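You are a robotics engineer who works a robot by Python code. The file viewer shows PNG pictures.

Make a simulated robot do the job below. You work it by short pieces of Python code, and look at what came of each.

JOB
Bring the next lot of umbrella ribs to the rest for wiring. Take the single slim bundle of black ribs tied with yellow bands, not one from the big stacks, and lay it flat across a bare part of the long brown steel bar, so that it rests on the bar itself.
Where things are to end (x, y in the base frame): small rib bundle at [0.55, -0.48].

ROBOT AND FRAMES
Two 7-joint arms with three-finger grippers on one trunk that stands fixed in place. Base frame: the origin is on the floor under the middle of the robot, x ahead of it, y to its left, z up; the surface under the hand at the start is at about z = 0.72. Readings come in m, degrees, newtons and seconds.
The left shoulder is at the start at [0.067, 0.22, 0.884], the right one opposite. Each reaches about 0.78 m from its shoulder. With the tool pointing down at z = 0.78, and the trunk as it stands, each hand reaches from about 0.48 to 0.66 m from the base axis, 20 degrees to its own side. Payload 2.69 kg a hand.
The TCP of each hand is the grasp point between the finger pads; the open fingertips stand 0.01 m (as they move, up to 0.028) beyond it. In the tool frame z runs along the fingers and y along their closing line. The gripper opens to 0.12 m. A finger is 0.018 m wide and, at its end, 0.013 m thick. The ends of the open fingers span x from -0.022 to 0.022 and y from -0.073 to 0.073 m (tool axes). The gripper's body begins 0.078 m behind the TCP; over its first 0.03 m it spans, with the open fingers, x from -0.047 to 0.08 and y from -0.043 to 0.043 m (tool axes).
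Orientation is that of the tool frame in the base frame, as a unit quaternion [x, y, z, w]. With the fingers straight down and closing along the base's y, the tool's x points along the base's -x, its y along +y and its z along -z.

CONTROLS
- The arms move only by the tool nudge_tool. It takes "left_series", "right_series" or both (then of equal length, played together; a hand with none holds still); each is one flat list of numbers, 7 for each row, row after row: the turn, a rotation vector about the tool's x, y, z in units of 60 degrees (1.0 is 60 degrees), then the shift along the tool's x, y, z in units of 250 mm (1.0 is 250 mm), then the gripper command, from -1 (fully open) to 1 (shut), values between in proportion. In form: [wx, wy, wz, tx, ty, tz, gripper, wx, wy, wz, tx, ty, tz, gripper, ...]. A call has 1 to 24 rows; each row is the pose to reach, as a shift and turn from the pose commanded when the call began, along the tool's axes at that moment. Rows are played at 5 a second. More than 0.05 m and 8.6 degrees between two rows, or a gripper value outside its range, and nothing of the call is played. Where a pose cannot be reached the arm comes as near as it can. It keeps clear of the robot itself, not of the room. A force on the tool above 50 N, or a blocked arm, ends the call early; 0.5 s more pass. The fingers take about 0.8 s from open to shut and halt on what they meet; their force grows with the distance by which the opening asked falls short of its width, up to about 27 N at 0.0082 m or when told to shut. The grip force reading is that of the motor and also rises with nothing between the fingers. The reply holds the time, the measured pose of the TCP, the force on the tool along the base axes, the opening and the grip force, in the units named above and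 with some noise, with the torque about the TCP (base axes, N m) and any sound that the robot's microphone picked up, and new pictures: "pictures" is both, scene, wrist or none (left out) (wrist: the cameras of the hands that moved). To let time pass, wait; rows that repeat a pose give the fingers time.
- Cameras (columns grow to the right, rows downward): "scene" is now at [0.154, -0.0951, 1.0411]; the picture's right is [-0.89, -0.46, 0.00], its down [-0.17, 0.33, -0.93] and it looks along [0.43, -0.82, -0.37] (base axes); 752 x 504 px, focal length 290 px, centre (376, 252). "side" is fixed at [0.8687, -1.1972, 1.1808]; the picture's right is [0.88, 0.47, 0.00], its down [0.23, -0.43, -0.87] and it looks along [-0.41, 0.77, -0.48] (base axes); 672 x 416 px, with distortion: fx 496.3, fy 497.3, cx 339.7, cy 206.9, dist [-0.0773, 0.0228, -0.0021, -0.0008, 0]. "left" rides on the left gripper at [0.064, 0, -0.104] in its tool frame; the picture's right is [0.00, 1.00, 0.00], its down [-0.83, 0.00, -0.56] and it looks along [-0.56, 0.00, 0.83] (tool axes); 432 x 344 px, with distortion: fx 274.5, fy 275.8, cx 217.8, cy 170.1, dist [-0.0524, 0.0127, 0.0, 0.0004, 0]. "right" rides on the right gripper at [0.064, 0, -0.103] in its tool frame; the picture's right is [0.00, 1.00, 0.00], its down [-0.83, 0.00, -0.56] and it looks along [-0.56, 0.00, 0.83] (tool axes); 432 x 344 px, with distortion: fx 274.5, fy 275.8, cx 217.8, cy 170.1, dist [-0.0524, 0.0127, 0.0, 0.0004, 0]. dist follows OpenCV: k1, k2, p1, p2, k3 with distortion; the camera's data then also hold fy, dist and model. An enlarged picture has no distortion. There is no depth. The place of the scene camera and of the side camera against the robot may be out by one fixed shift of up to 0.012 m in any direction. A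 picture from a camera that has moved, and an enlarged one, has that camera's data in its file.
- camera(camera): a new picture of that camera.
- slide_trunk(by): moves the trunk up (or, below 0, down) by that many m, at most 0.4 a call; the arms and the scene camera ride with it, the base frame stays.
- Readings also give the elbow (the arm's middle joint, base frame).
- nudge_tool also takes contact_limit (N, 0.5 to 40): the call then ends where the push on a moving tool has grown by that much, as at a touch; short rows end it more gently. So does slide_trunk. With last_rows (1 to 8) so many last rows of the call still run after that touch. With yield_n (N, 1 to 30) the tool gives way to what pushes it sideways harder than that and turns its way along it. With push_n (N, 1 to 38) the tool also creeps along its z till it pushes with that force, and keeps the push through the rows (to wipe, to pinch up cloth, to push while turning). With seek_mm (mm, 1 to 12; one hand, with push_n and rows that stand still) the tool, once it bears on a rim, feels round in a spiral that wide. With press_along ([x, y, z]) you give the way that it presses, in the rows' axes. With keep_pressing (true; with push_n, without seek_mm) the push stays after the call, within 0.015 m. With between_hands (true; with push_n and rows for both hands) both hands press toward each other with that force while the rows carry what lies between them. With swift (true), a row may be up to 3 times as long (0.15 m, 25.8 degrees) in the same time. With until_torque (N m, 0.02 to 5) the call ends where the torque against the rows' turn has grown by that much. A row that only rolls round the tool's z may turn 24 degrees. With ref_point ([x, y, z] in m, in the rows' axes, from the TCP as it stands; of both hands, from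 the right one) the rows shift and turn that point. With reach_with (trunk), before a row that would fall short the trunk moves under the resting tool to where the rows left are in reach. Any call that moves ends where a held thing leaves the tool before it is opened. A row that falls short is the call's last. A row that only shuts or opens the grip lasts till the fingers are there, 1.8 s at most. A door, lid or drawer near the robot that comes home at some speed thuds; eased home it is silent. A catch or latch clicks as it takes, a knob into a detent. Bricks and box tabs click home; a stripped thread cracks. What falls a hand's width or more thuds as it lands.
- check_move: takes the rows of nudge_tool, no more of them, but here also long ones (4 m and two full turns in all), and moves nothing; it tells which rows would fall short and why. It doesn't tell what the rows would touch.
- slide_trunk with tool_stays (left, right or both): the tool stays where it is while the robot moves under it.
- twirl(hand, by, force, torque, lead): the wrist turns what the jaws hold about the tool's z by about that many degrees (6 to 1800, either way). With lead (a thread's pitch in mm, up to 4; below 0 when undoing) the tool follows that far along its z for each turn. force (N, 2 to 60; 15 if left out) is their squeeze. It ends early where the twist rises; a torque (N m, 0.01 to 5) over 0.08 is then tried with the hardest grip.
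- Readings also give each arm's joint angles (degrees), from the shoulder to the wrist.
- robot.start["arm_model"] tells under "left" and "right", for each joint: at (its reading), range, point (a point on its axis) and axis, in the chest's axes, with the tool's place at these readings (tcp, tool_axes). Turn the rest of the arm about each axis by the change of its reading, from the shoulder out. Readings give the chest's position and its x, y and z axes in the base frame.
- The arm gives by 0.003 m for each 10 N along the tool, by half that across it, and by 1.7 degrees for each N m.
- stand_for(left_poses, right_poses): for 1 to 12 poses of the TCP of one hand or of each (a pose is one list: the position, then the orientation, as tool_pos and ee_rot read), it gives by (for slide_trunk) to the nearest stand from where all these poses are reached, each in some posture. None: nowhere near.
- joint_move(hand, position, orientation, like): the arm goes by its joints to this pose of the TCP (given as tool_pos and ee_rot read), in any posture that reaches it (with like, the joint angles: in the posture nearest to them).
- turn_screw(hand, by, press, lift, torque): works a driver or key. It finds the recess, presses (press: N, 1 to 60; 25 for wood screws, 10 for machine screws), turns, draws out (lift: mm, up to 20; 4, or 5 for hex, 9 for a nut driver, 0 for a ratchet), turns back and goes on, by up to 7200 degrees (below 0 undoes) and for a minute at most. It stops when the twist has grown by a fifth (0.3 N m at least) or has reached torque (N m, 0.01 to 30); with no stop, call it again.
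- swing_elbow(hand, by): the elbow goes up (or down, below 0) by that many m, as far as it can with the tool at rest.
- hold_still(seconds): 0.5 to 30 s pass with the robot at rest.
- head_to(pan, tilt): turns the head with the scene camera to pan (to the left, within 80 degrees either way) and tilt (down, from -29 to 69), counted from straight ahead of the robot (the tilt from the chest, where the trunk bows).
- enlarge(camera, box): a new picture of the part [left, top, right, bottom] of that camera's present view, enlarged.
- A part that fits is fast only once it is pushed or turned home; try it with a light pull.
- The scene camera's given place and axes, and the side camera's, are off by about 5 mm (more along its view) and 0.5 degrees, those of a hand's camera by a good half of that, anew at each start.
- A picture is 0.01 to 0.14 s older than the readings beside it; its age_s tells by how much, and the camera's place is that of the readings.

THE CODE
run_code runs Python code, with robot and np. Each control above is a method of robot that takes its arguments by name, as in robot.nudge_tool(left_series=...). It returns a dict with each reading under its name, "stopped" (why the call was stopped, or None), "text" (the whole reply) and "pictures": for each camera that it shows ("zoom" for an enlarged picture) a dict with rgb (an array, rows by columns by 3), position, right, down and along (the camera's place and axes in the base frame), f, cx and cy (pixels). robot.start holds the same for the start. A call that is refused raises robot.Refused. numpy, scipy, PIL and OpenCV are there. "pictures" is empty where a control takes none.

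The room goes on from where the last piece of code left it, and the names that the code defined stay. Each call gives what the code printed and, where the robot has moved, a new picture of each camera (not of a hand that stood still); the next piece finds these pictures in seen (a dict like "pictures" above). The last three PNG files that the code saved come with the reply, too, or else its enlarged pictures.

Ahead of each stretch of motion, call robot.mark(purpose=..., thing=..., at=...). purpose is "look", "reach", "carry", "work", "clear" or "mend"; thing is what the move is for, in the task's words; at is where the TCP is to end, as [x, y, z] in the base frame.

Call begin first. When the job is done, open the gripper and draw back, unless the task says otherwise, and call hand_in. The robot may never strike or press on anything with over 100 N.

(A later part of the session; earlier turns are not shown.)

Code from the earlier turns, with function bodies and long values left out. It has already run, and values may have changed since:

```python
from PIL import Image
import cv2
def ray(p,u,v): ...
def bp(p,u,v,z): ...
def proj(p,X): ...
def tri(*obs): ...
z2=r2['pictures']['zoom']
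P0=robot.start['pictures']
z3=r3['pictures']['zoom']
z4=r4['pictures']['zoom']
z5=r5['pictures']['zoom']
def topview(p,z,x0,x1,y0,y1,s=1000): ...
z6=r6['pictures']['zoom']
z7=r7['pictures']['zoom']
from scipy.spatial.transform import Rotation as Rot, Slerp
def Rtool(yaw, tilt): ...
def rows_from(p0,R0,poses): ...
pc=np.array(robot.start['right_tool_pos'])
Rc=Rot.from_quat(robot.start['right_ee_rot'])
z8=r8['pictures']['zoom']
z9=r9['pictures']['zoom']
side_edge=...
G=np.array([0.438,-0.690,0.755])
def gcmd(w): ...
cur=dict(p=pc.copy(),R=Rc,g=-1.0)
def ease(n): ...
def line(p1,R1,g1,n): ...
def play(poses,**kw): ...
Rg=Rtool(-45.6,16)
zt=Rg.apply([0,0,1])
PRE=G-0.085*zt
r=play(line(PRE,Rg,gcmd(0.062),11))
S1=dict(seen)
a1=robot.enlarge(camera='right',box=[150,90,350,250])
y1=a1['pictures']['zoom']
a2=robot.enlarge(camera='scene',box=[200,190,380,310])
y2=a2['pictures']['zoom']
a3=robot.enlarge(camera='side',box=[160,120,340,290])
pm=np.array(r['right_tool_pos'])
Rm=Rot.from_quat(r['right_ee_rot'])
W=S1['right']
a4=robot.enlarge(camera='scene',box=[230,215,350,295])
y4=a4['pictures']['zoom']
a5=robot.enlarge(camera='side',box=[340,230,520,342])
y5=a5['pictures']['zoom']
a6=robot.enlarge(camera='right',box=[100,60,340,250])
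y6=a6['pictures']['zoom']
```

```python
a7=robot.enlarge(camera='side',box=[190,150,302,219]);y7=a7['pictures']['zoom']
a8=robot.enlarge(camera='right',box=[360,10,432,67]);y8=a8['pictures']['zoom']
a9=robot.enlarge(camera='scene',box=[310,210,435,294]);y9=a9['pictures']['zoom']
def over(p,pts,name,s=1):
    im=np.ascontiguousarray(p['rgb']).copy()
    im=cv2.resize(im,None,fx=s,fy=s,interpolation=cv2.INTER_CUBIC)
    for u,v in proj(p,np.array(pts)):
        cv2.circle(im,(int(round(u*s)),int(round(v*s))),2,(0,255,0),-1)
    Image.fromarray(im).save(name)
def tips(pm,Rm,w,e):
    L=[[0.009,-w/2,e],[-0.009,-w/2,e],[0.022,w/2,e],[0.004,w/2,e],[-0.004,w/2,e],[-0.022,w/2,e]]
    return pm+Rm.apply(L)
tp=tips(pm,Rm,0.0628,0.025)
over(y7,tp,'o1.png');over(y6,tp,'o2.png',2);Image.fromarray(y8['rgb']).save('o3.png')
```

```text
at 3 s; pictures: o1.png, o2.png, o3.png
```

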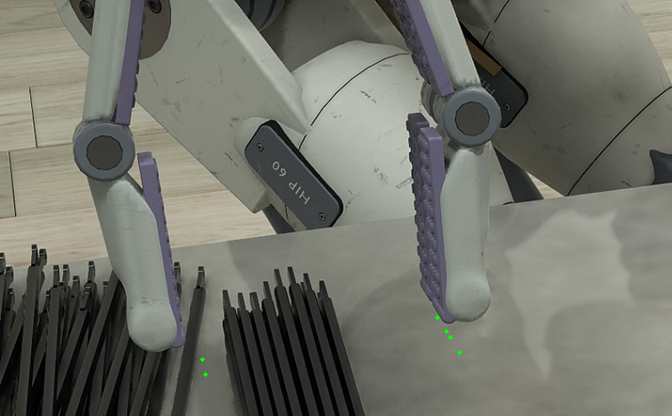

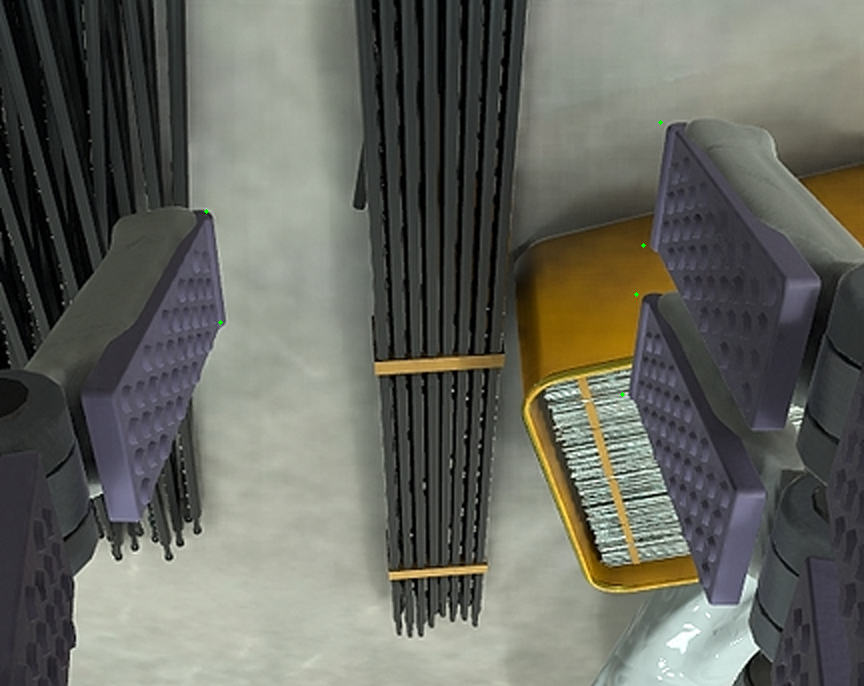

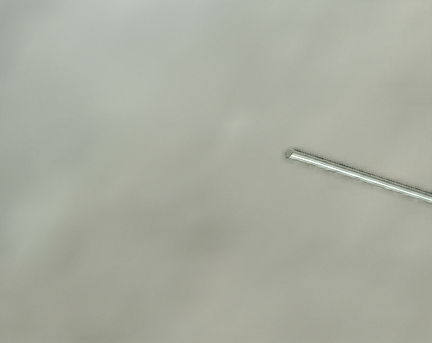

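```python
from scipy.optimize import least_squares
def corr(p,e):
    B=np.stack([p['right'],p['down'],p['along']],1)
    q=dict(p); q['position']=np.array(p['position'])+B@e[:3]
    B2=B@Rot.from_rotvec(e[3:]).as_matrix(); q['right'],q['down'],q['along']=B2.T
    return q
CI=dict(hand=0,side=1,scene=2)
pri=np.array([[0.002]*3+[np.radians(0.3)]*3,[0.009]*3+[np.radians(0.5)]*3,[0.009]*3+[np.radians(0.5)]*3])
OBS=[]
def ob(n,*l):
    for c,p,u,v in l: OBS.append((n,c,p,u,v))
ob('barTLr',('side',z2,130,245),('hand',z3,72,86),('scene',y4,530,416))
ob('barTLf',('side',z2,147,265),('hand',z3,45,115),('scene',y4,518,383))
ob('barBLr',('side',z2,131,303),('hand',z3,85,44),('scene',y2,485,443))
ob('barTRr',('side',z2,503,181),('scene',z5,236,129))
ob('barTRf',('side',z2,528,201),('hand',z3,347,292))
ob('wireL',('side',z2,212,256),('hand',z3,74,171),('scene',y4,422,361))
ob('wireR',('side',z2,484,202),('hand',z3,278,303),('scene',y2,81,379))
ob('wire2L',('side',z2,176,185),('hand',z3,230,65),('scene',y2,391,466))
ob('twire',('hand',z9,226,44),('hand',y8,289,154),('scene',y4,645,429))
ob('b1L',('hand',y6,187.5,184.5),('side',z7,313,351))
ob('b1R',('hand',y6,252,180),('side',z7,405,342))
ob('b2L',('hand',y6,194.5,287.5),('side',z6,225,183))
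ob('b2R',('hand',y6,243.5,284.5),('side',z6,352,165))
ob('stub',('hand',y6,179.5,104),('side',z7,297,335))
ob('tinband_a',('hand',y6,292,189),('side',z7,427,238))
ob('tipS',('hand',y6,112.5,160),('side',y7,184,347))
ob('tipO',('hand',y6,316,197),('side',y7,444,322))
ob('tipS2',('hand',y6,106.5,105.5))
ob('tipI',('hand',y6,333.5,62))
KN={'tipS':(pm,Rm,[-0.009,-0.0314,0.025]),'tipO':(pm,Rm,[-0.022,0.0314,0.025]),'tipS2':(pm,Rm,[0.009,-0.0314,0.025]),'tipI':(pm,Rm,[0.022,0.0314,0.025])}
def solveBA():
    names=sorted({o[0] for o in OBS})
    X0=[]
    for n in names:
        if n in KN: X0.append(KN[n][0]+KN[n][1].apply(KN[n][2]))
        else: X0.append(tri(*[(p,u,v) for m,c,p,u,v in OBS if m==n])[0])
    def res(x):
        E=x[:18].reshape(3,6); X=dict(zip(names,x[18:].reshape(-1,3))); out=list((E/pri).ravel())
        for n,c,p,u,v in OBS:
            q=corr(p,E[CI[c]]); dep=(X[n]-q['position'])@q['along']
            sg=np.hypot(1.0,0.0005*p['f']/dep)
            out+=list((proj(q,X[n])[0]-[u,v])/sg)
        for n,(p_,R_,l) in KN.items(): out+=list((R_.inv().apply(X[n]-p_)-l)/[0.001,0.0007,0.0015])
        return np.array(out)
    s=least_squares(res,np.r_[np.zeros(18),np.ravel(X0)],x_scale=0.001)
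    C=np.linalg.inv(s.jac.T@s.jac); sd=np.sqrt(np.diag(C))[18:].reshape(-1,3)
    E=s.x[:18].reshape(3,6); print('cost',s.cost,len(s.fun)-len(s.x)); print(np.c_[E[:,:3],np.degrees(E[:,3:])])
    for n,X,d in zip(names,s.x[18:].reshape(-1,3),sd): print(n,X,d)
    return E,dict(zip(names,s.x[18:].reshape(-1,3)))
E,PT=solveBA()
H=lambda p:corr(p,E[0]); SD=lambda p:corr(p,E[1]); SC=lambda p:corr(p,E[2])
```

```text
cost 4.383552557388693 41
[[-0.0009  0.0003 -0.      0.0978 -0.0602  0.0194]
 [ 0.0044  0.0042  0.0049 -0.2374 -0.0466  0.0538]
 [ 0.0017  0.0049  0.0008 -0.2244  0.0782  0.4343]]
b1L [ 0.4837 -0.7565  0.7408] [0.0011 0.0011 0.0012]
b1R [ 0.5085 -0.732   0.7374] [0.0011 0.0011 0.0012]
b2L [ 0.5611 -0.8343  0.7403] [0.0016 0.0015 0.0013]
b2R [ 0.5862 -0.8097  0.7376] [0.0016 0.0015 0.0013]
barBLr [ 0.5108 -0.5101  0.7204] [0.0012 0.001  0.0015]
barTLf [ 0.5285 -0.5254  0.7559] [0.0012 0.001  0.0013]
barTLr [ 0.5105 -0.5093  0.7551] [0.0012 0.001  0.0014]
barTRf [ 0.6767 -0.3626  0.7538] [0.0019 0.0015 0.0019]
barTRr [ 0.6582 -0.3481  0.7551] [0.0019 0.0017 0.002 ]
stub [ 0.4541 -0.7313  0.7211] [0.001  0.001  0.0013]
tinband_a [ 0.5016 -0.7033  0.7663] [0.0011 0.001  0.0011]
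tipI [ 0.4337 -0.6398  0.8028] [0.0008 0.0007 0.0012]
tipO [ 0.4635 -0.6695  0.8148] [0.0007 0.0006 0.0009]
tipS [ 0.4093 -0.705   0.8111] [0.0006 0.0007 0.0009]
tipS2 [ 0.3975 -0.6925  0.8064] [0.0007 0.0008 0.0012]
twire [ 0.5117 -0.5722  0.7198] [0.0013 0.0009 0.0016]
wire2L [ 0.4987 -0.4327  0.7529] [0.0013 0.001  0.0016]
wireL [ 0.5594 -0.5137  0.7632] [0.0013 0.0011 0.0014]
wireR [ 0.6642 -0.4064  0.7697] [0.0018 0.0013 0.0017]
at 3 s; pictures: none, as the robot has not moved
```

```python
a=robot.enlarge(camera='right',box=[180,60,270,132]);y10=a['pictures']['zoom']
a=robot.enlarge(camera='side',box=[200,235,312,304]);y11=a['pictures']['zoom']
a=robot.enlarge(camera='scene',box=[325,230,450,314]);y12=a['pictures']['zoom']
def gam(p,name,g=0.55,s=1):
    im=(255*(p['rgb']/255.)**g).astype(np.uint8); Image.fromarray(cv2.resize(im,None,fx=s,fy=s,interpolation=cv2.INTER_CUBIC)).save(name)
gam(y10,'o1.png',s=2);gam(y11,'o2.png',s=1.4);gam(y12,'o3.png',s=1.3)
for u,v in [(197,5),(251,5),(200,80),(246,80)]:
    print((u,v),bp(H(W),u,v,0.738))
print('near end',bp(SD(y7),226,292,0.739),bp(SD(y7),322,281,0.737),bp(SD(y7),278,270,0.738), bp(H(z4),148,14,0.737))
print('far end',bp(SD(z6),260,316,0.739),bp(SD(z6),377,290,0.736),bp(SD(z6),268,373,0.724),bp(SD(z6),378,343,0.722))
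print('tin',bp(H(y1),203,86,0.72),bp(H(y1),215,77,0.72),bp(H(y1),280,62,0.72),bp(H(y1),220,160,0.77),bp(H(y1),270,149,0.77))
```

```text
(197, 5) [ 0.3892 -0.6594  0.738 ]
(251, 5) [ 0.412  -0.6369  0.738 ]
(200, 80) [ 0.4239 -0.6955  0.738 ]
(246, 80) [ 0.4477 -0.672   0.738 ]
near end [ 0.3063 -0.5749  0.739 ] [ 0.3258 -0.5521  0.737 ] [ 0.3101 -0.5541  0.738 ] [ 0.3211 -0.546   0.737 ]
far end [ 0.5973 -0.8685  0.739 ] [ 0.6172 -0.8445  0.736 ] [ 0.6011 -0.8723  0.724 ] [ 0.6196 -0.849   0.722 ]
tin [ 0.4952 -0.7136  0.72  ] [ 0.4951 -0.7065  0.72  ] [ 0.5083 -0.6817  0.72  ] [ 0.4924 -0.7065  0.77  ] [ 0.5007 -0.6896  0.77  ]
at 3 s; pictures: o1.png, o2.png, o3.png
```

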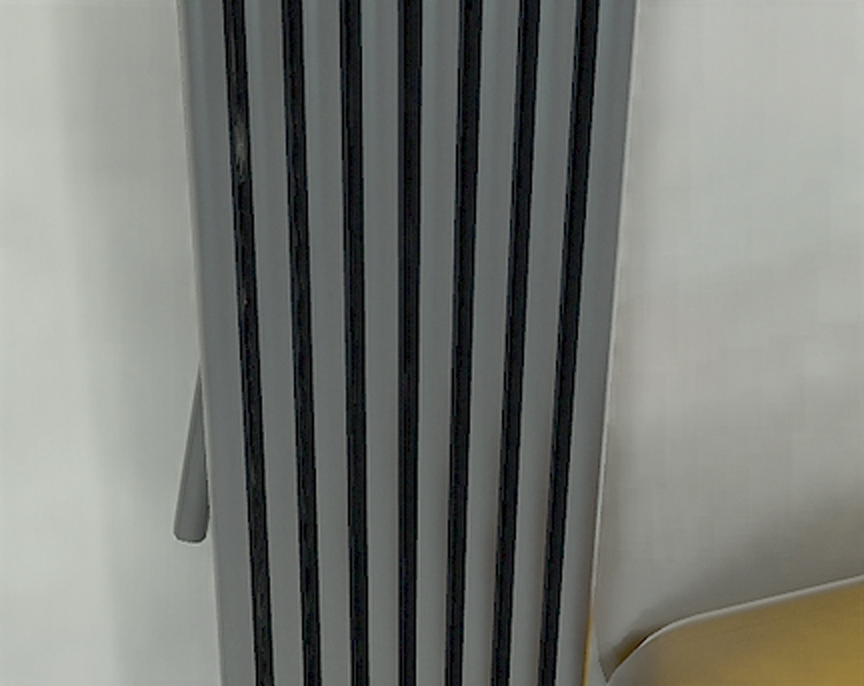

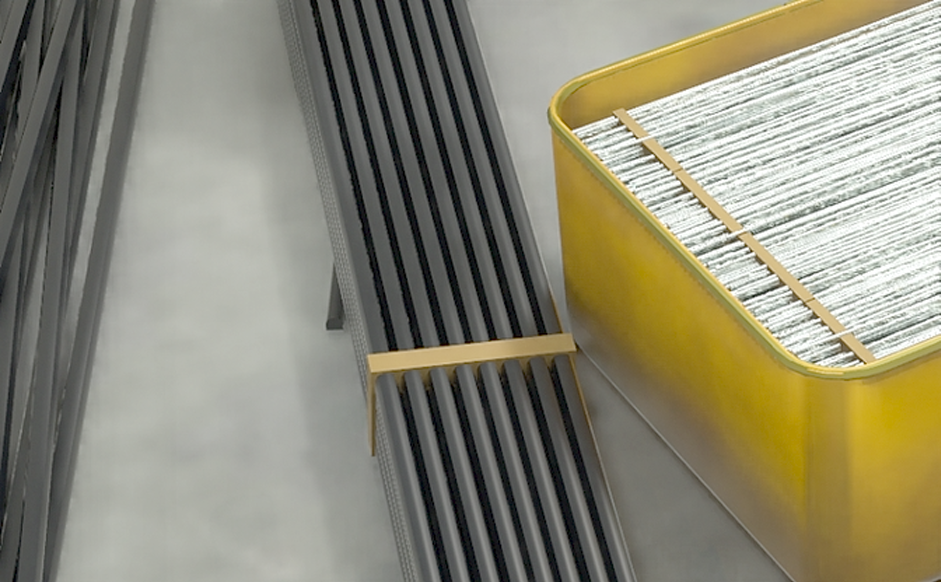

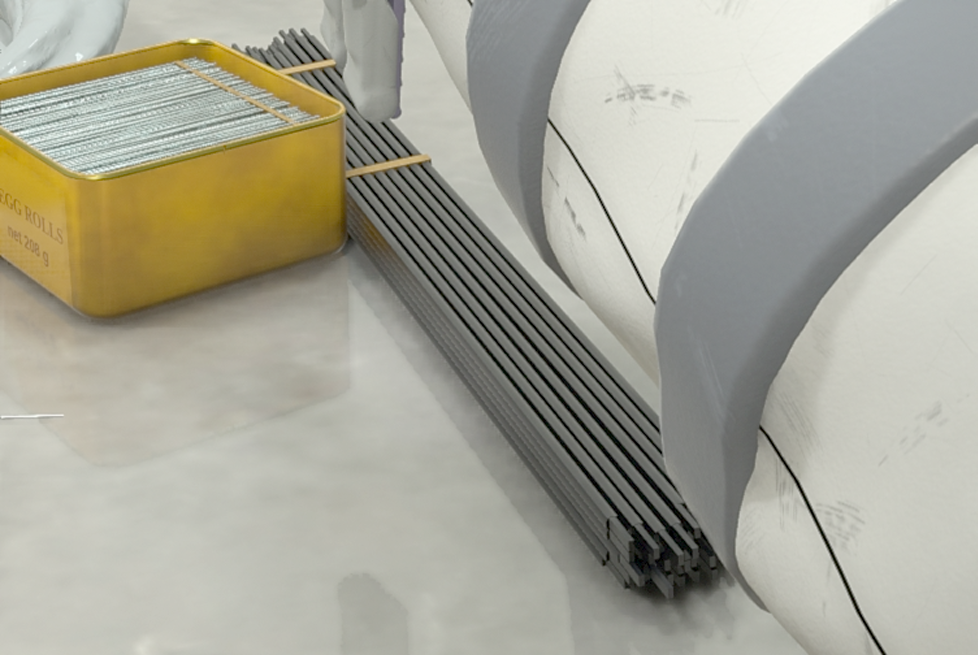

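```python
a=robot.camera(camera='right');print(a['text']);print(a['pictures']['right']['position'],W['position'],r['pictures'].keys())
h0=robot.hold_still(seconds=0.5);print({k:v for k,v in h0.items() if k.startswith('right')})
bdir=np.array([0.7056,-0.7086,0]); ndir=np.array([0.7086,0.7056,0])
G=np.array([0.446,-0.694,0.7565])
for tilt in (14,15,16,17):
    R=Rtool(-45.1,tilt)
    c=robot.check_move(right_series=rows_from(pm,Rm,[(G,R,0),(G+[0,0,0.03],R,0),(G+[0,0,0.05]-0.005*bdir,R,0),(G+[0,0,0.09]-0.025*bdir,R,0)]))
    print(tilt,c['text'])
```

```text
taken
[ 0.358  -0.6077  0.9158] [ 0.358  -0.6077  0.9158] dict_keys([])
{'right_tool_pos': [0.4214, -0.6718, 0.8329], 'right_ee_rot': [0.384, 0.913, -0.055, 0.127], 'right_force': [-0.3, 0.0, 0.1], 'right_mean force': [-0.07, -0.13, -0.21], 'right_ft_torque': [-0.03, 0.0, 0.01], 'right_gripper_width': 0.0628, 'right_grasp_force': 0.1, 'right_joint angles': [150.8, 27.7, -90.7, 45.1, -108.0, 84.2, 151.0], 'right_elbow': [0.2846, -0.3774, 0.995]}
14 right hand would fall short: row 2, 3 (row 2: the arm is stretched; short by 0.01 m and 0.0 degrees; another posture of the arm reaches the last pose; with reach_with the robot looks for a place from which the rows are in reach)
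15 every row is in reach
16 every row is in reach
17 every row is in reach
at 3 s; pictures: scene, side
```

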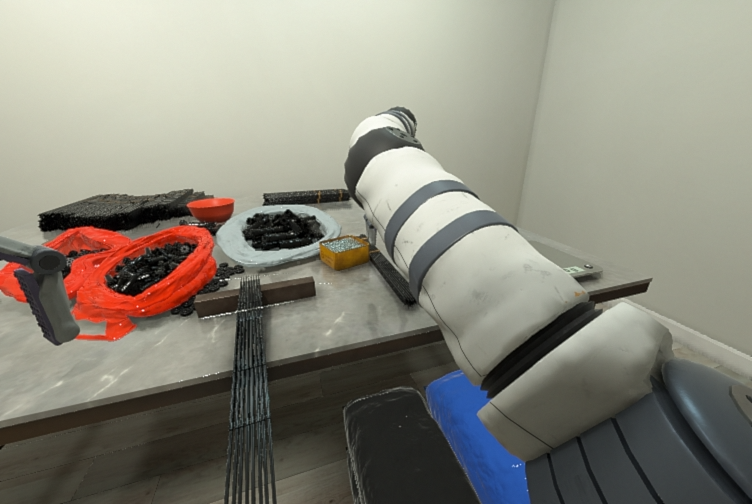

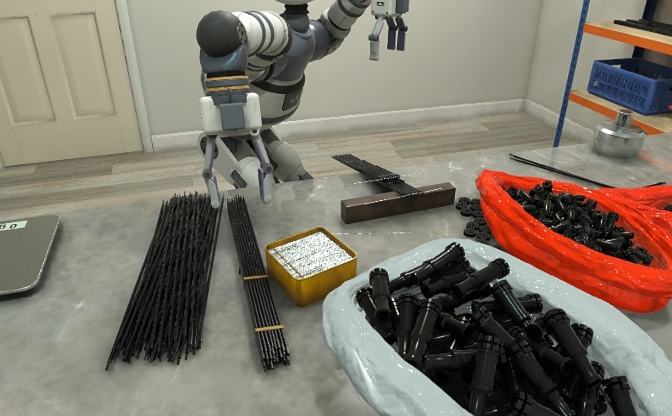

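```python
cur.update(p=np.array(h0['right_tool_pos']),R=Rot.from_quat(h0['right_ee_rot']))
Rg=Rtool(-45.1,16)
robot.mark(purpose='reach',thing='slim bundle of black ribs tied with yellow bands',at=[float(a) for a in G])
r=play(line(G,Rg,gcmd(0.054),9))
```

```text
time_s: 5.4
right_tool_pos: [0.4445, -0.696, 0.7612]
right_ee_rot: [0.382, 0.914, -0.053, 0.129]
right_force: [0.1, -1.2, 0.3]
right_ft_torque: [-0.01, -0.06, 0.0]
right_gripper_width: 0.0553
right_grasp_force: 0.0
right_joint angles: [140.8, 35.7, -84.8, 32.6, -103.7, 78.8, 156.4]
right_elbow: [0.2777, -0.413, 0.9463]
right joints allow a turn about the tool's z of: [10.0, -330.0]
trunk travel left (down, up): [-0.253, 0.184]
chest position: [0.0509, 0.0007, 0.8951]
chest axes: [[0.8317, 0.0, -0.5553], [0.0, 1.0, 0.0], [0.5553, 0.0, 0.8317]]
head pan, tilt: [-62.5, 21.9]
at 5 s; pictures: scene, right, side
```

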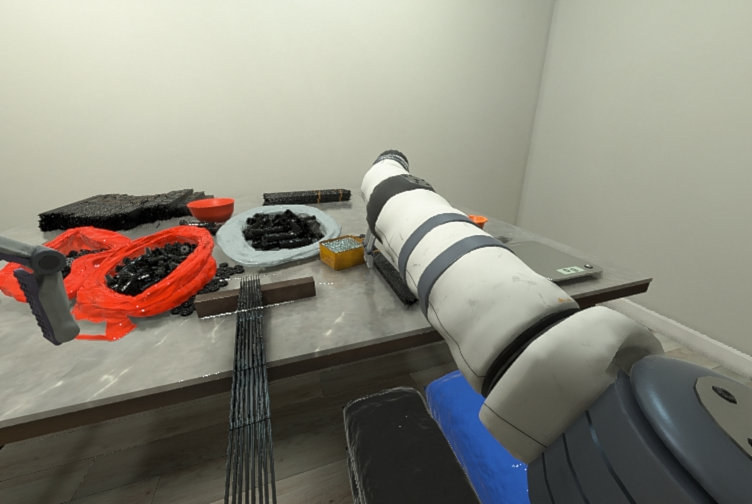

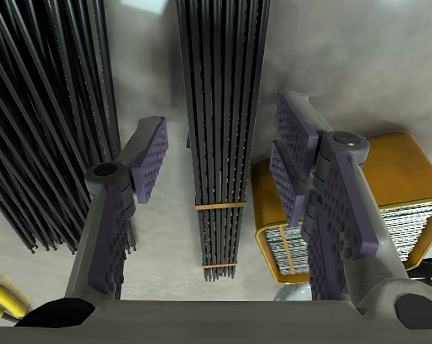

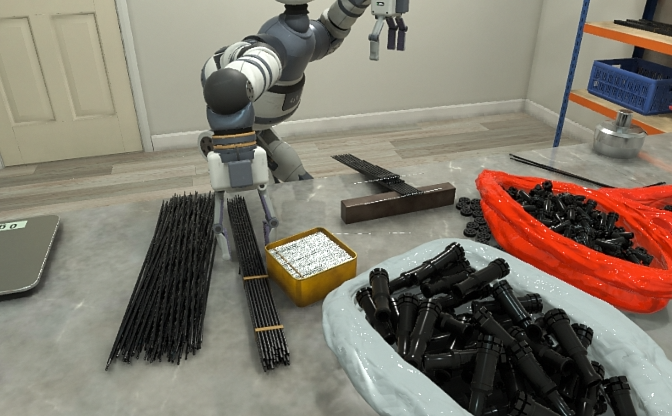

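```python
S2=dict(seen); pm2=np.array(r['right_tool_pos']);Rm2=Rot.from_quat(r['right_ee_rot'])
print(S2['right']['position'], Rm2.inv().apply(S2['right']['position']-pm2), Rm.inv().apply(W['position']-pm))
w1=robot.enlarge(camera='right',box=[130,70,330,229])['pictures']['zoom']
w2=robot.enlarge(camera='side',box=[195,215,307,284])['pictures']['zoom']
w3=robot.enlarge(camera='scene',box=[310,215,435,299])['pictures']['zoom']
gam(w1,'o1.png',0.7,s=2);gam(w2,'o2.png',0.7,s=1);gam(w3,'o3.png',0.7,s=1)
tp=tips(pm2,Rm2,0.0553,0.026);print(tp);print(proj(H(w1),tp)*2);print(proj(SD(w2),tp));print(proj(SC(w3),tp))
```

```text
[ 0.3805 -0.6331  0.8413] [ 0.0641 -0.0012 -0.1018] [ 0.0641 -0.0008 -0.1044]
[[ 0.4238 -0.7144  0.7337]
 [ 0.436  -0.7267  0.7386]
 [ 0.4544 -0.6666  0.7302]
 [ 0.4665 -0.6789  0.7352]
 [ 0.4719 -0.6844  0.7374]
 [ 0.4841 -0.6967  0.7423]]
[[157.4256 212.1563]
 [171.6467 346.3647]
 [644.8104 105.3873]
 [624.8246 254.023 ]
 [616.8331 313.4568]
 [600.5386 434.6395]]
[[211.495  246.3104]
 [216.2246 267.6132]
 [416.4322 197.3442]
 [425.4606 216.8692]
 [429.6005 225.8222]
 [439.2174 246.6199]]
[[501.0534 282.0457]
 [487.2052 256.0182]
 [385.3197 318.8548]
 [373.1334 291.2575]
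 [367.8604 279.3163]
 [356.3044 253.1462]]
at 5 s; pictures: o1.png, o2.png, o3.png
```

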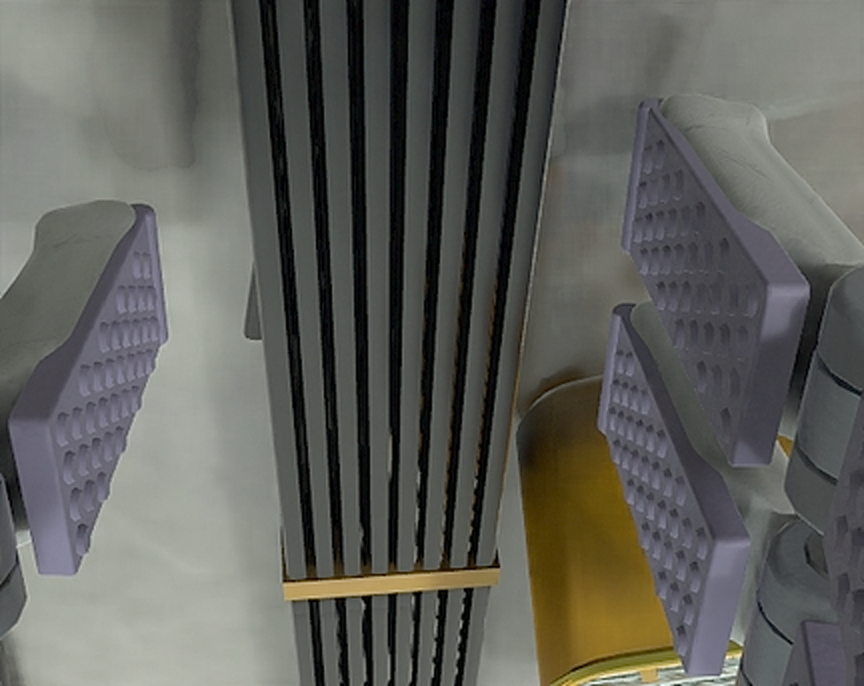

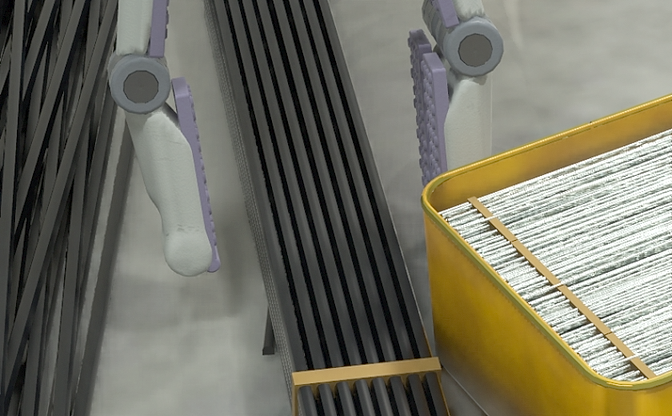

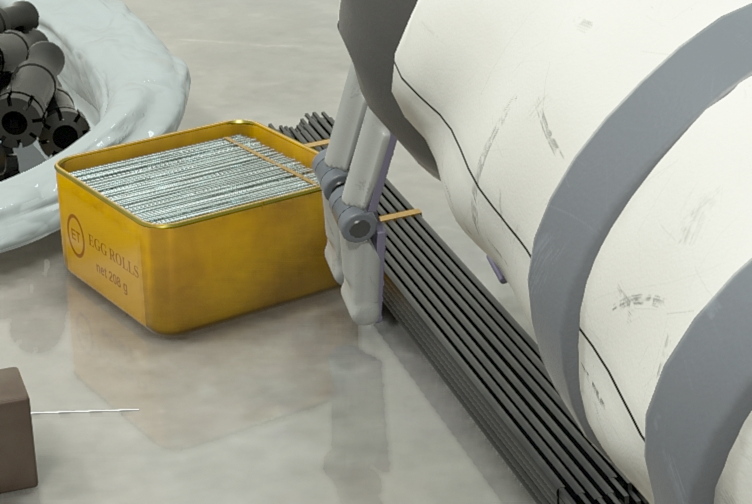

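```python
Bw=np.stack([W['right'],W['down'],W['along']],1)
Rh0=Rot.from_quat(h0['right_ee_rot']); ph0=np.array(h0['right_tool_pos'])
R_tc=Rh0.inv()*Rot.from_matrix(Bw); p_tc=Rh0.inv().apply(W['position']-ph0)
def tcp_now(p=None):
    p=p or robot.camera(camera='right')['pictures']['right']
    R=Rot.from_matrix(np.stack([p['right'],p['down'],p['along']],1))*R_tc.inv()
    return p['position']-R.apply(p_tc),R
pn,Rn=tcp_now();print(pn,Rn.as_quat(),(Rg.inv()*Rn).as_rotvec(degrees=True))
d=np.array([0,0,np.clip(0.7557-pn[2],-0.004,0)])+0.001*ndir
p0=cur['p'].copy();print(d)
r=play([(p0+0.7*d,Rg,gcmd(0.050)),(p0+d,Rg,gcmd(0.044)),(p0+d,Rg,gcmd(0.034)),(p0+d,Rg,1.0)])
print(tcp_now()[0])
```

```text
[ 0.4449 -0.6967  0.7588] [ 0.3807  0.914  -0.0534  0.13  ] [-0.0458 -0.1552  0.1308]
[ 0.0007  0.0007 -0.0031]
time_s: 7.2
right_tool_pos: [0.447, -0.6944, 0.7571]
right_ee_rot: [0.381, 0.914, -0.054, 0.129]
right_force: [-0.1, 0.0, 0.5]
right_mean force: [-0.45, -0.36, 0.13]
right_ft_torque: [0.0, 0.06, 0.02]
right_gripper_width: 0.0345
right_grasp_force: 26.3
right_joint angles: [140.3, 35.6, -84.6, 32.7, -103.5, 78.5, 156.5]
right_elbow: [0.2794, -0.4143, 0.9469]
right joints allow a turn about the tool's z of: [10.0, -330.0]
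trunk travel left (down, up): [-0.253, 0.184]
chest position: [0.0509, 0.0006, 0.8951]
chest axes: [[0.8316, 0.0001, -0.5553], [0.0, 1.0, 0.0001], [0.5553, -0.0001, 0.8316]]
head pan, tilt: [-62.5, 21.9]
[ 0.4474 -0.6949  0.7552]
at 7 s; pictures: scene, right, side
```

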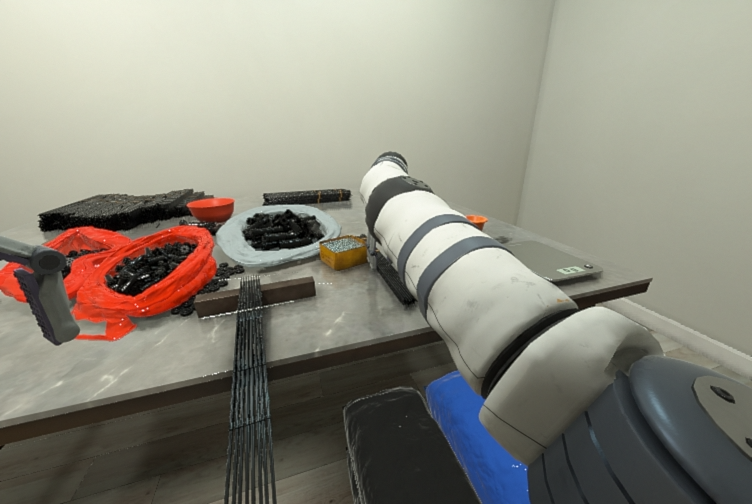

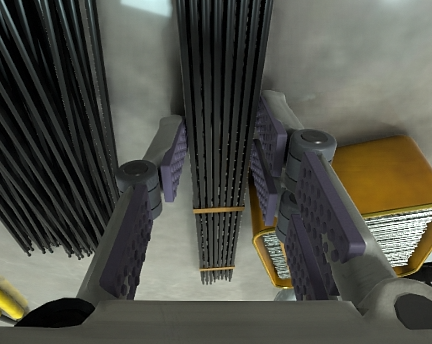

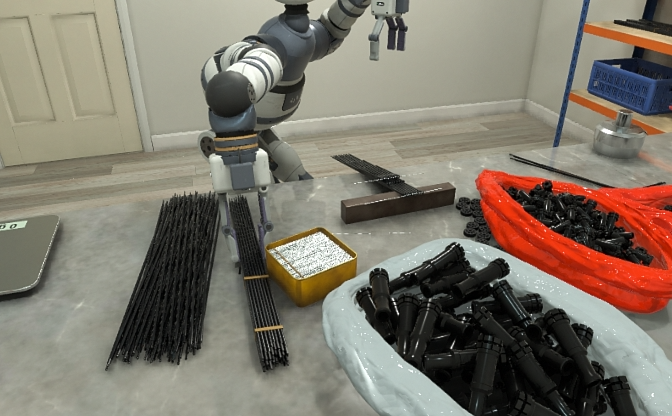

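```python
S3=dict(seen); pG,RG=tcp_now(); rG=r
g1=robot.enlarge(camera='right',box=[100,80,350,290])['pictures']['zoom']
A=SC(y4);Bq=SD(y5)
for nm,a,b_ in [('top crown',(230,148),(425,78)),('top end',(412,133),(277,181)),('front crown',(325,193),(325,135)),('front collar',(430,178),(245,182)),('front end',(512,168),(180,215)),('low crown',(215,203),(452,128)),('2nd top crown',(148,120),(588,142)),('upright crown',(515,130),(145,168))]:
    print(nm,tri((A,*a),(Bq,*b_)))
b0=(PT['barTLr']+PT['barTLf'])/2; b1=(PT['barTRr']+PT['barTRf'])/2
U=(b1-b0);U[2]=0;U/=np.linalg.norm(U);V=np.array([U[1],-U[0],0]);print(b0,U,V,np.degrees(np.arctan2(V[1],V[0])))
uv=lambda X:np.array([(X-b0)@U,(X-b0)@V,X[2]])
for n in ('wireL','wireR','wire2L','barTLr','barTLf'):print(n,uv(PT[n]))
print('target',uv(np.array([0.55,-0.48,0.755])))
for z in (0.735,0.745,0.755):
    print(z,'scene inner rim',np.array([uv(bp(A,u,v,z))[:2] for u,v in [(200,229),(300,225),(350,215),(420,208),(500,190),(550,168)]]).round(3).tolist())
    print(z,'side outer rim ',np.array([uv(bp(SD(z8),u,v,z))[:2] for u,v in side_edge[::-1][2:10]]).round(3).tolist())
def outline(c,yaw,z):
    d=np.array([np.cos(np.radians(yaw)),np.sin(np.radians(yaw)),0]);n=np.array([-d[1],d[0],0]);c=np.array([c[0],c[1],z])
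    return [c+s*d+k*n for s in np.linspace(-0.213,0.213,44) for k in (-0.0175,0.0175)]
C=b0+0.045*U
over(A,outline(C,-42.4,0.755),'o1.png');over(SD(z8),outline(C,-42.4,0.755),'o2.png')
Image.fromarray(np.hstack([topview(SC(y2),0.755,0.45,0.85,-0.8,-0.4,1400),topview(SD(P0['side']),0.755,0.45,0.85,-0.8,-0.4,1400)])).save('o3.png')
```

```text
top crown (array([ 0.7452, -0.6079,  0.781 ]), [0.00019105156429150526, 0.00019105156429158836])
top end (array([ 0.7129, -0.6819,  0.77  ]), [0.0002094995115378241, 0.00020949951153784844])
front crown (array([ 0.7152, -0.6294,  0.758 ]), [0.0009439221823902484, 0.0009439221823901865])
front collar (array([ 0.696 , -0.6705,  0.7552]), [0.0013519363637347803, 0.0013519363637346815])
front end (array([ 0.6789, -0.7009,  0.7534]), [0.004778065344255001, 0.004778065344254959])
low crown (array([ 0.7559, -0.6028,  0.7567]), [0.0014624788459234098, 0.0014624788459234436])
2nd top crown (array([ 0.8093, -0.6204,  0.7805]), [0.0003013043493151115, 0.0003013043493153395])
upright crown (array([ 0.6686, -0.7001,  0.7724]), [0.00013206600565325214, 0.00013206600565307007])
[ 0.5195 -0.5173  0.7555] [0.6743 0.7385 0.    ] [ 0.7385 -0.6743  0.    ] -42.397287278321954
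wireL [0.0296 0.027  0.7632]
wireR [0.1795 0.032  0.7697]
wire2L [ 0.0484 -0.0724  0.7529]
barTLr [-0.0001 -0.0121  0.7551]
barTLf [0.0001 0.0121 0.7559]
target [ 0.0481 -0.0027  0.755 ]
0.735 scene inner rim [[0.104, 0.259], [0.062, 0.248], [0.04, 0.252], [0.009, 0.25], [-0.028, 0.26], [-0.056, 0.281]]
0.735 side outer rim  [[0.154, 0.143], [0.125, 0.132], [0.089, 0.134], [0.05, 0.144], [0.011, 0.159], [-0.028, 0.176], [-0.06, 0.183], [-0.084, 0.193]]
0.745 scene inner rim [[0.103, 0.232], [0.062, 0.221], [0.041, 0.225], [0.011, 0.223], [-0.025, 0.233], [-0.052, 0.254]]
0.745 side outer rim  [[0.144, 0.156], [0.116, 0.145], [0.081, 0.148], [0.043, 0.157], [0.004, 0.171], [-0.033, 0.188], [-0.065, 0.195], [-0.088, 0.205]]
0.755 scene inner rim [[0.101, 0.205], [0.062, 0.194], [0.042, 0.199], [0.013, 0.196], [-0.022, 0.206], [-0.048, 0.226]]
0.755 side outer rim  [[0.135, 0.169], [0.107, 0.158], [0.073, 0.161], [0.036, 0.17], [-0.002, 0.184], [-0.038, 0.2], [-0.069, 0.207], [-0.092, 0.217]]
at 7 s; pictures: o1.png, o2.png, o3.png
```

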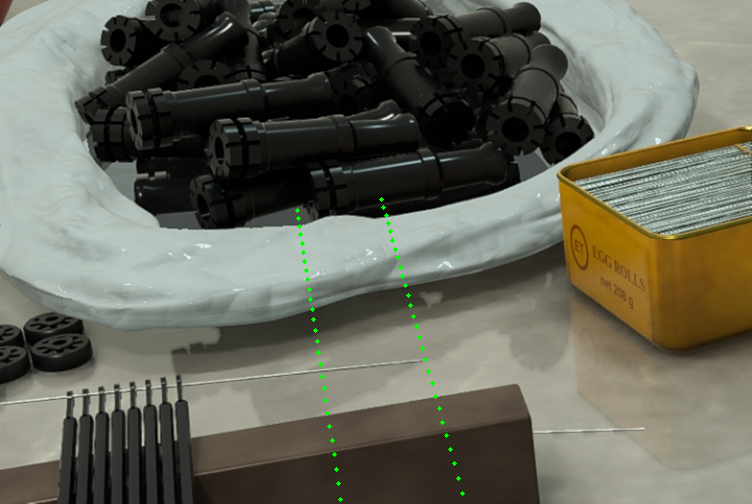

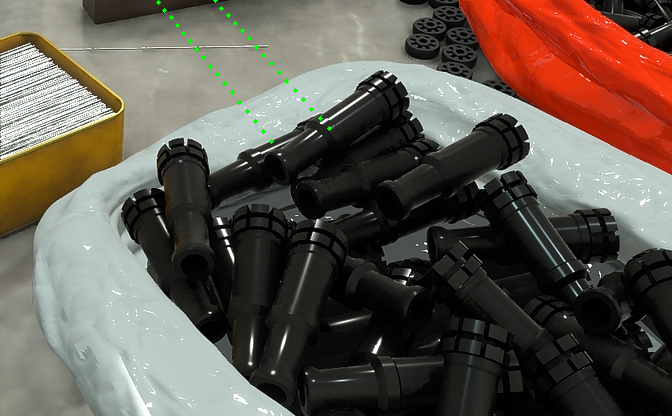

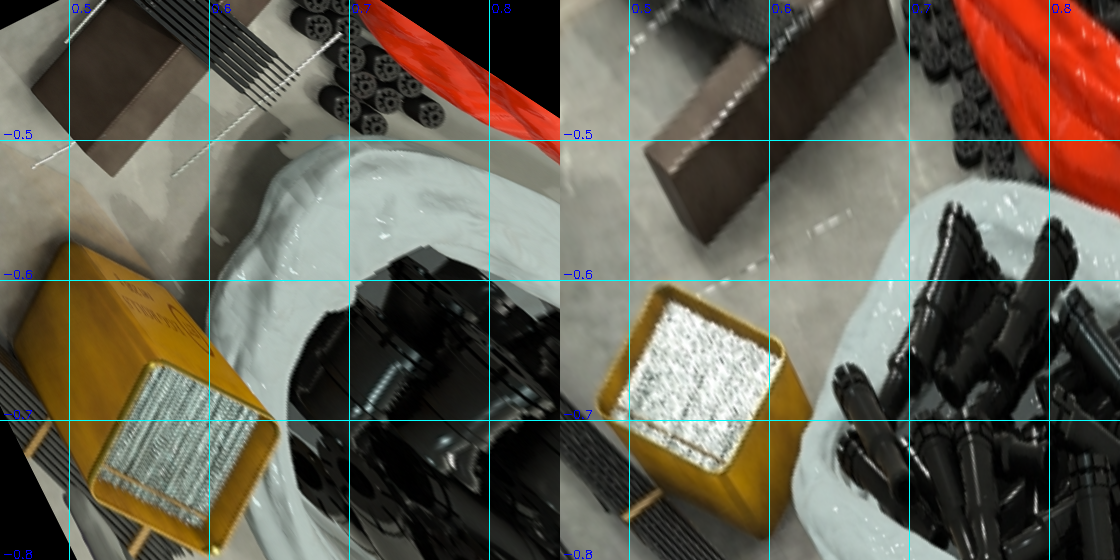

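```python
robot.mark(purpose='carry',thing='slim bundle of black ribs tied with yellow bands',at=[0.534,-0.470,0.791])
p0=cur['p'].copy()
poses=[(p0+np.array([0,0,0.085*s])-0.022*s*s*bdir-0.002*min(1,3*s)*ndir,Rg,1.0) for s in ease(7)]
print(robot.check_move(right_series=rows_from(cur['p'],cur['R'],poses))['text'])
r=play(poses)
print(cur['p'],tcp_now()[0])
```

```text
every row is in reach
time_s: 9.0
right_tool_pos: [0.4291, -0.6805, 0.8438]
right_ee_rot: [0.38, 0.915, -0.052, 0.128]
right_force: [0.5, 0.4, -2.9]
right_ft_torque: [0.09, 0.04, 0.0]
right_gripper_width: 0.0345
right_grasp_force: 26.5
right_joint angles: [151.2, 32.5, -92.0, 34.4, -107.3, 86.9, 155.9]
right_elbow: [0.2686, -0.4015, 0.9891]
right joints allow a turn about the tool's z of: [10.0, -340.0]
trunk travel left (down, up): [-0.253, 0.184]
chest position: [0.051, 0.0005, 0.8951]
chest axes: [[0.8316, 0.0001, -0.5554], [0.0, 1.0, 0.0002], [0.5554, -0.0002, 0.8316]]
head pan, tilt: [-62.5, 21.9]
[ 0.4298 -0.6791  0.8384] [ 0.4291 -0.6799  0.842 ]
at 9 s; pictures: scene, right, side
```

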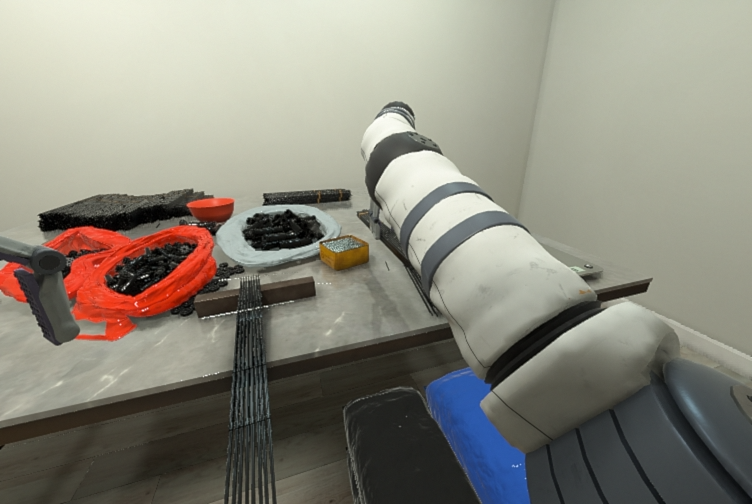

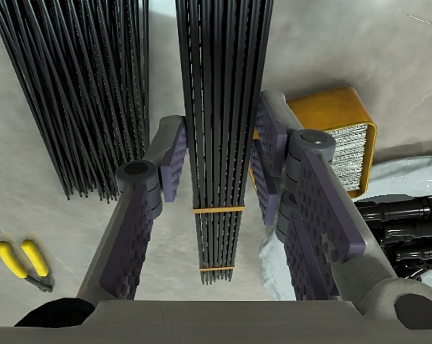

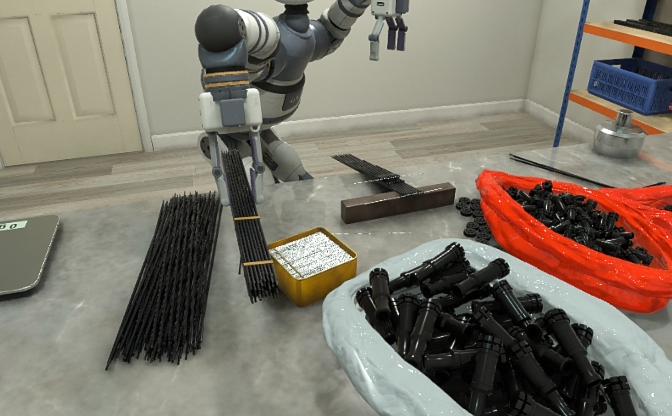

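```python
Cb=np.array([0.4608,-0.7089,0.720])
c_t=RG.inv().apply(Cb-pG); print('centre in tool',c_t)
c_t[1]=0.0
def place_pose(u0,v0,yaw,z):
    R=Rot.from_euler('z',yaw+45.1,degrees=True)*RG
    C=b0+u0*U+v0*V; C[2]=z
    return C-R.apply(c_t),R
pn,Rn=tcp_now()
for yaw in (-46,-49,-52,-54):
    pT,RT=place_pose(0.042,-0.001,yaw,0.755)
    mid=(pn+pT)/2;mid[2]=0.855
    print(yaw,pT,robot.check_move(right_series=rows_from(pn,Rn,[(mid,Slerp([0,1],Rot.concatenate([Rn,RT]))(0.5),1),(pT+[0,0,0.035],RT,1),(pT,RT,1),(pT+[-0.02,0.025,0.1],RT,1)]))['text'])
k1=robot.enlarge(camera='right',box=[100,80,350,290])['pictures']['zoom']
k2=robot.enlarge(camera='side',box=[170,130,350,320])['pictures']['zoom']
Image.fromarray(np.hstack([g1['rgb'],k1['rgb']])).save('o1.png');Image.fromarray(k2['rgb']).save('o2.png')
```

```text
centre in tool [-0.0089 -0.0004  0.0392]
-46 [ 0.5337 -0.4717  0.7902] every row is in reach
-49 [ 0.5344 -0.471   0.7902] every row is in reach
-52 [ 0.5352 -0.4704  0.7902] every row is in reach
-54 [ 0.5358 -0.47    0.7902] every row is in reach
at 9 s; pictures: scene, side, o1.png, o2.png
```

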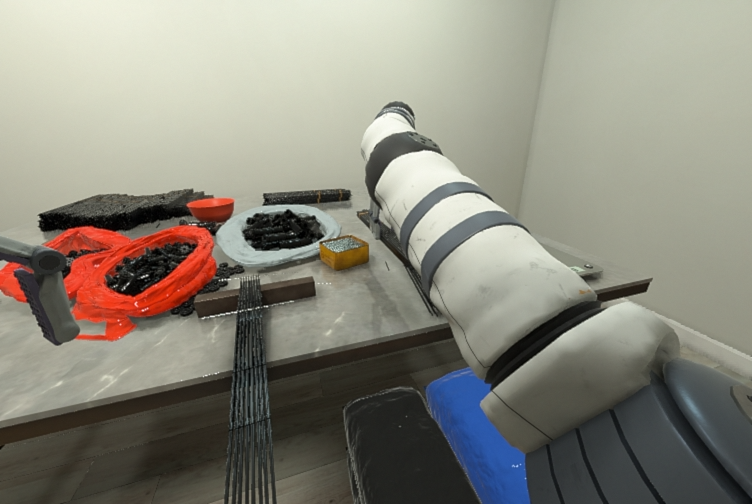

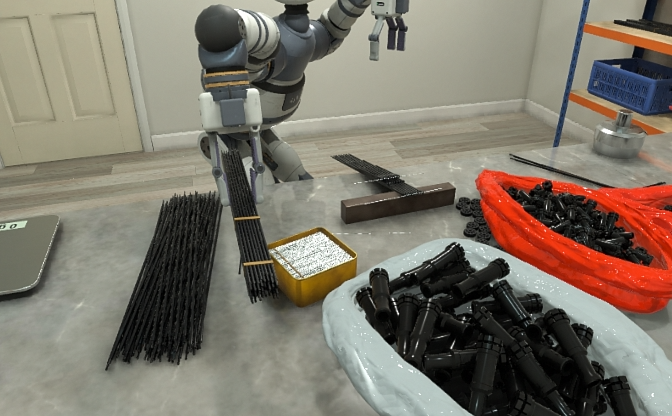

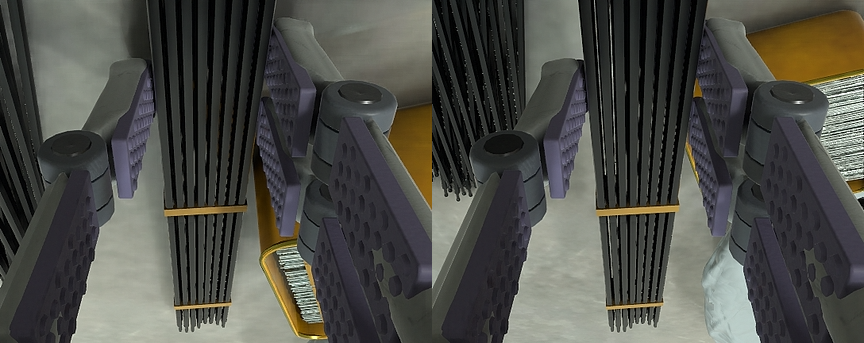

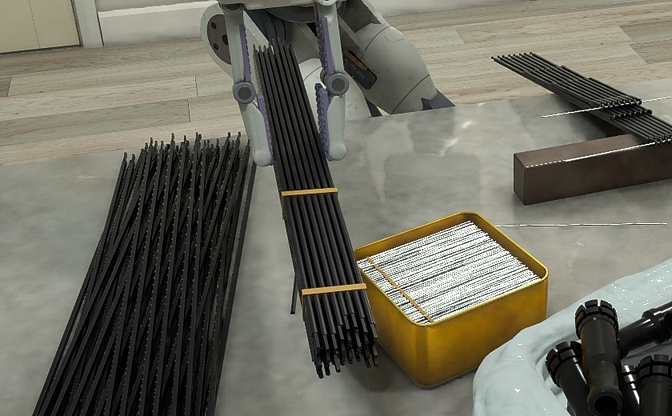

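```python
k3=robot.enlarge(camera='right',box=[165,198,275,286])['pictures']['zoom']
k4=robot.enlarge(camera='side',box=[180,208,335,304])['pictures']['zoom']
k5=robot.enlarge(camera='scene',box=[340,195,530,322])['pictures']['zoom']
gam(k3,'o1.png',0.7,2);gam(k4,'o2.png',0.7,1.5);gam(k5,'o3.png',0.7,1.3)
def bands(p):
    im=p['rgb'].astype(int); m=((im[...,0]>110)&(im[...,0]-im[...,2]>45)&(im[...,2]>35)&(im[...,0]>im[...,1]+15)).astype(np.uint8)
    n,l,st,ce=cv2.connectedComponentsWithStats(m)
    for i in range(1,n):
        if st[i,4]>150 and st[i,2]>2*st[i,3]:
            ys,xs=np.nonzero(l==i); f=np.polyfit(xs,ys,1); print(st[i],(xs.min(),np.polyval(f,xs.min())),(xs.max(),np.polyval(f,xs.max())))
bands(k3);bands(k4)
```

```text
[ 111   32  201   27 3091] (np.int64(111), np.float64(51.1116596423372)) (np.int64(311), np.float64(39.68658031819104))
[ 136  266  137   17 1041] (np.int64(136), np.float64(278.8291007236912)) (np.int64(272), np.float64(269.3641220443498))
[238  35 111  16 893] (np.int64(238), np.float64(46.448139233572846)) (np.int64(348), np.float64(38.169203780845635))
[380  81 292  79 725] (np.int64(380), np.float64(144.66753443953513)) (np.int64(671), np.float64(84.33161023689047))
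[389 189 283 119 945] (np.int64(389), np.float64(242.61315813947)) (np.int64(671), np.float64(303.21065895094563))
[ 278  223  129   24 1380] (np.int64(278), np.float64(240.97046975682574)) (np.int64(406), np.float64(228.24029733029948))
at 9 s; pictures: o1.png, o2.png, o3.png
```

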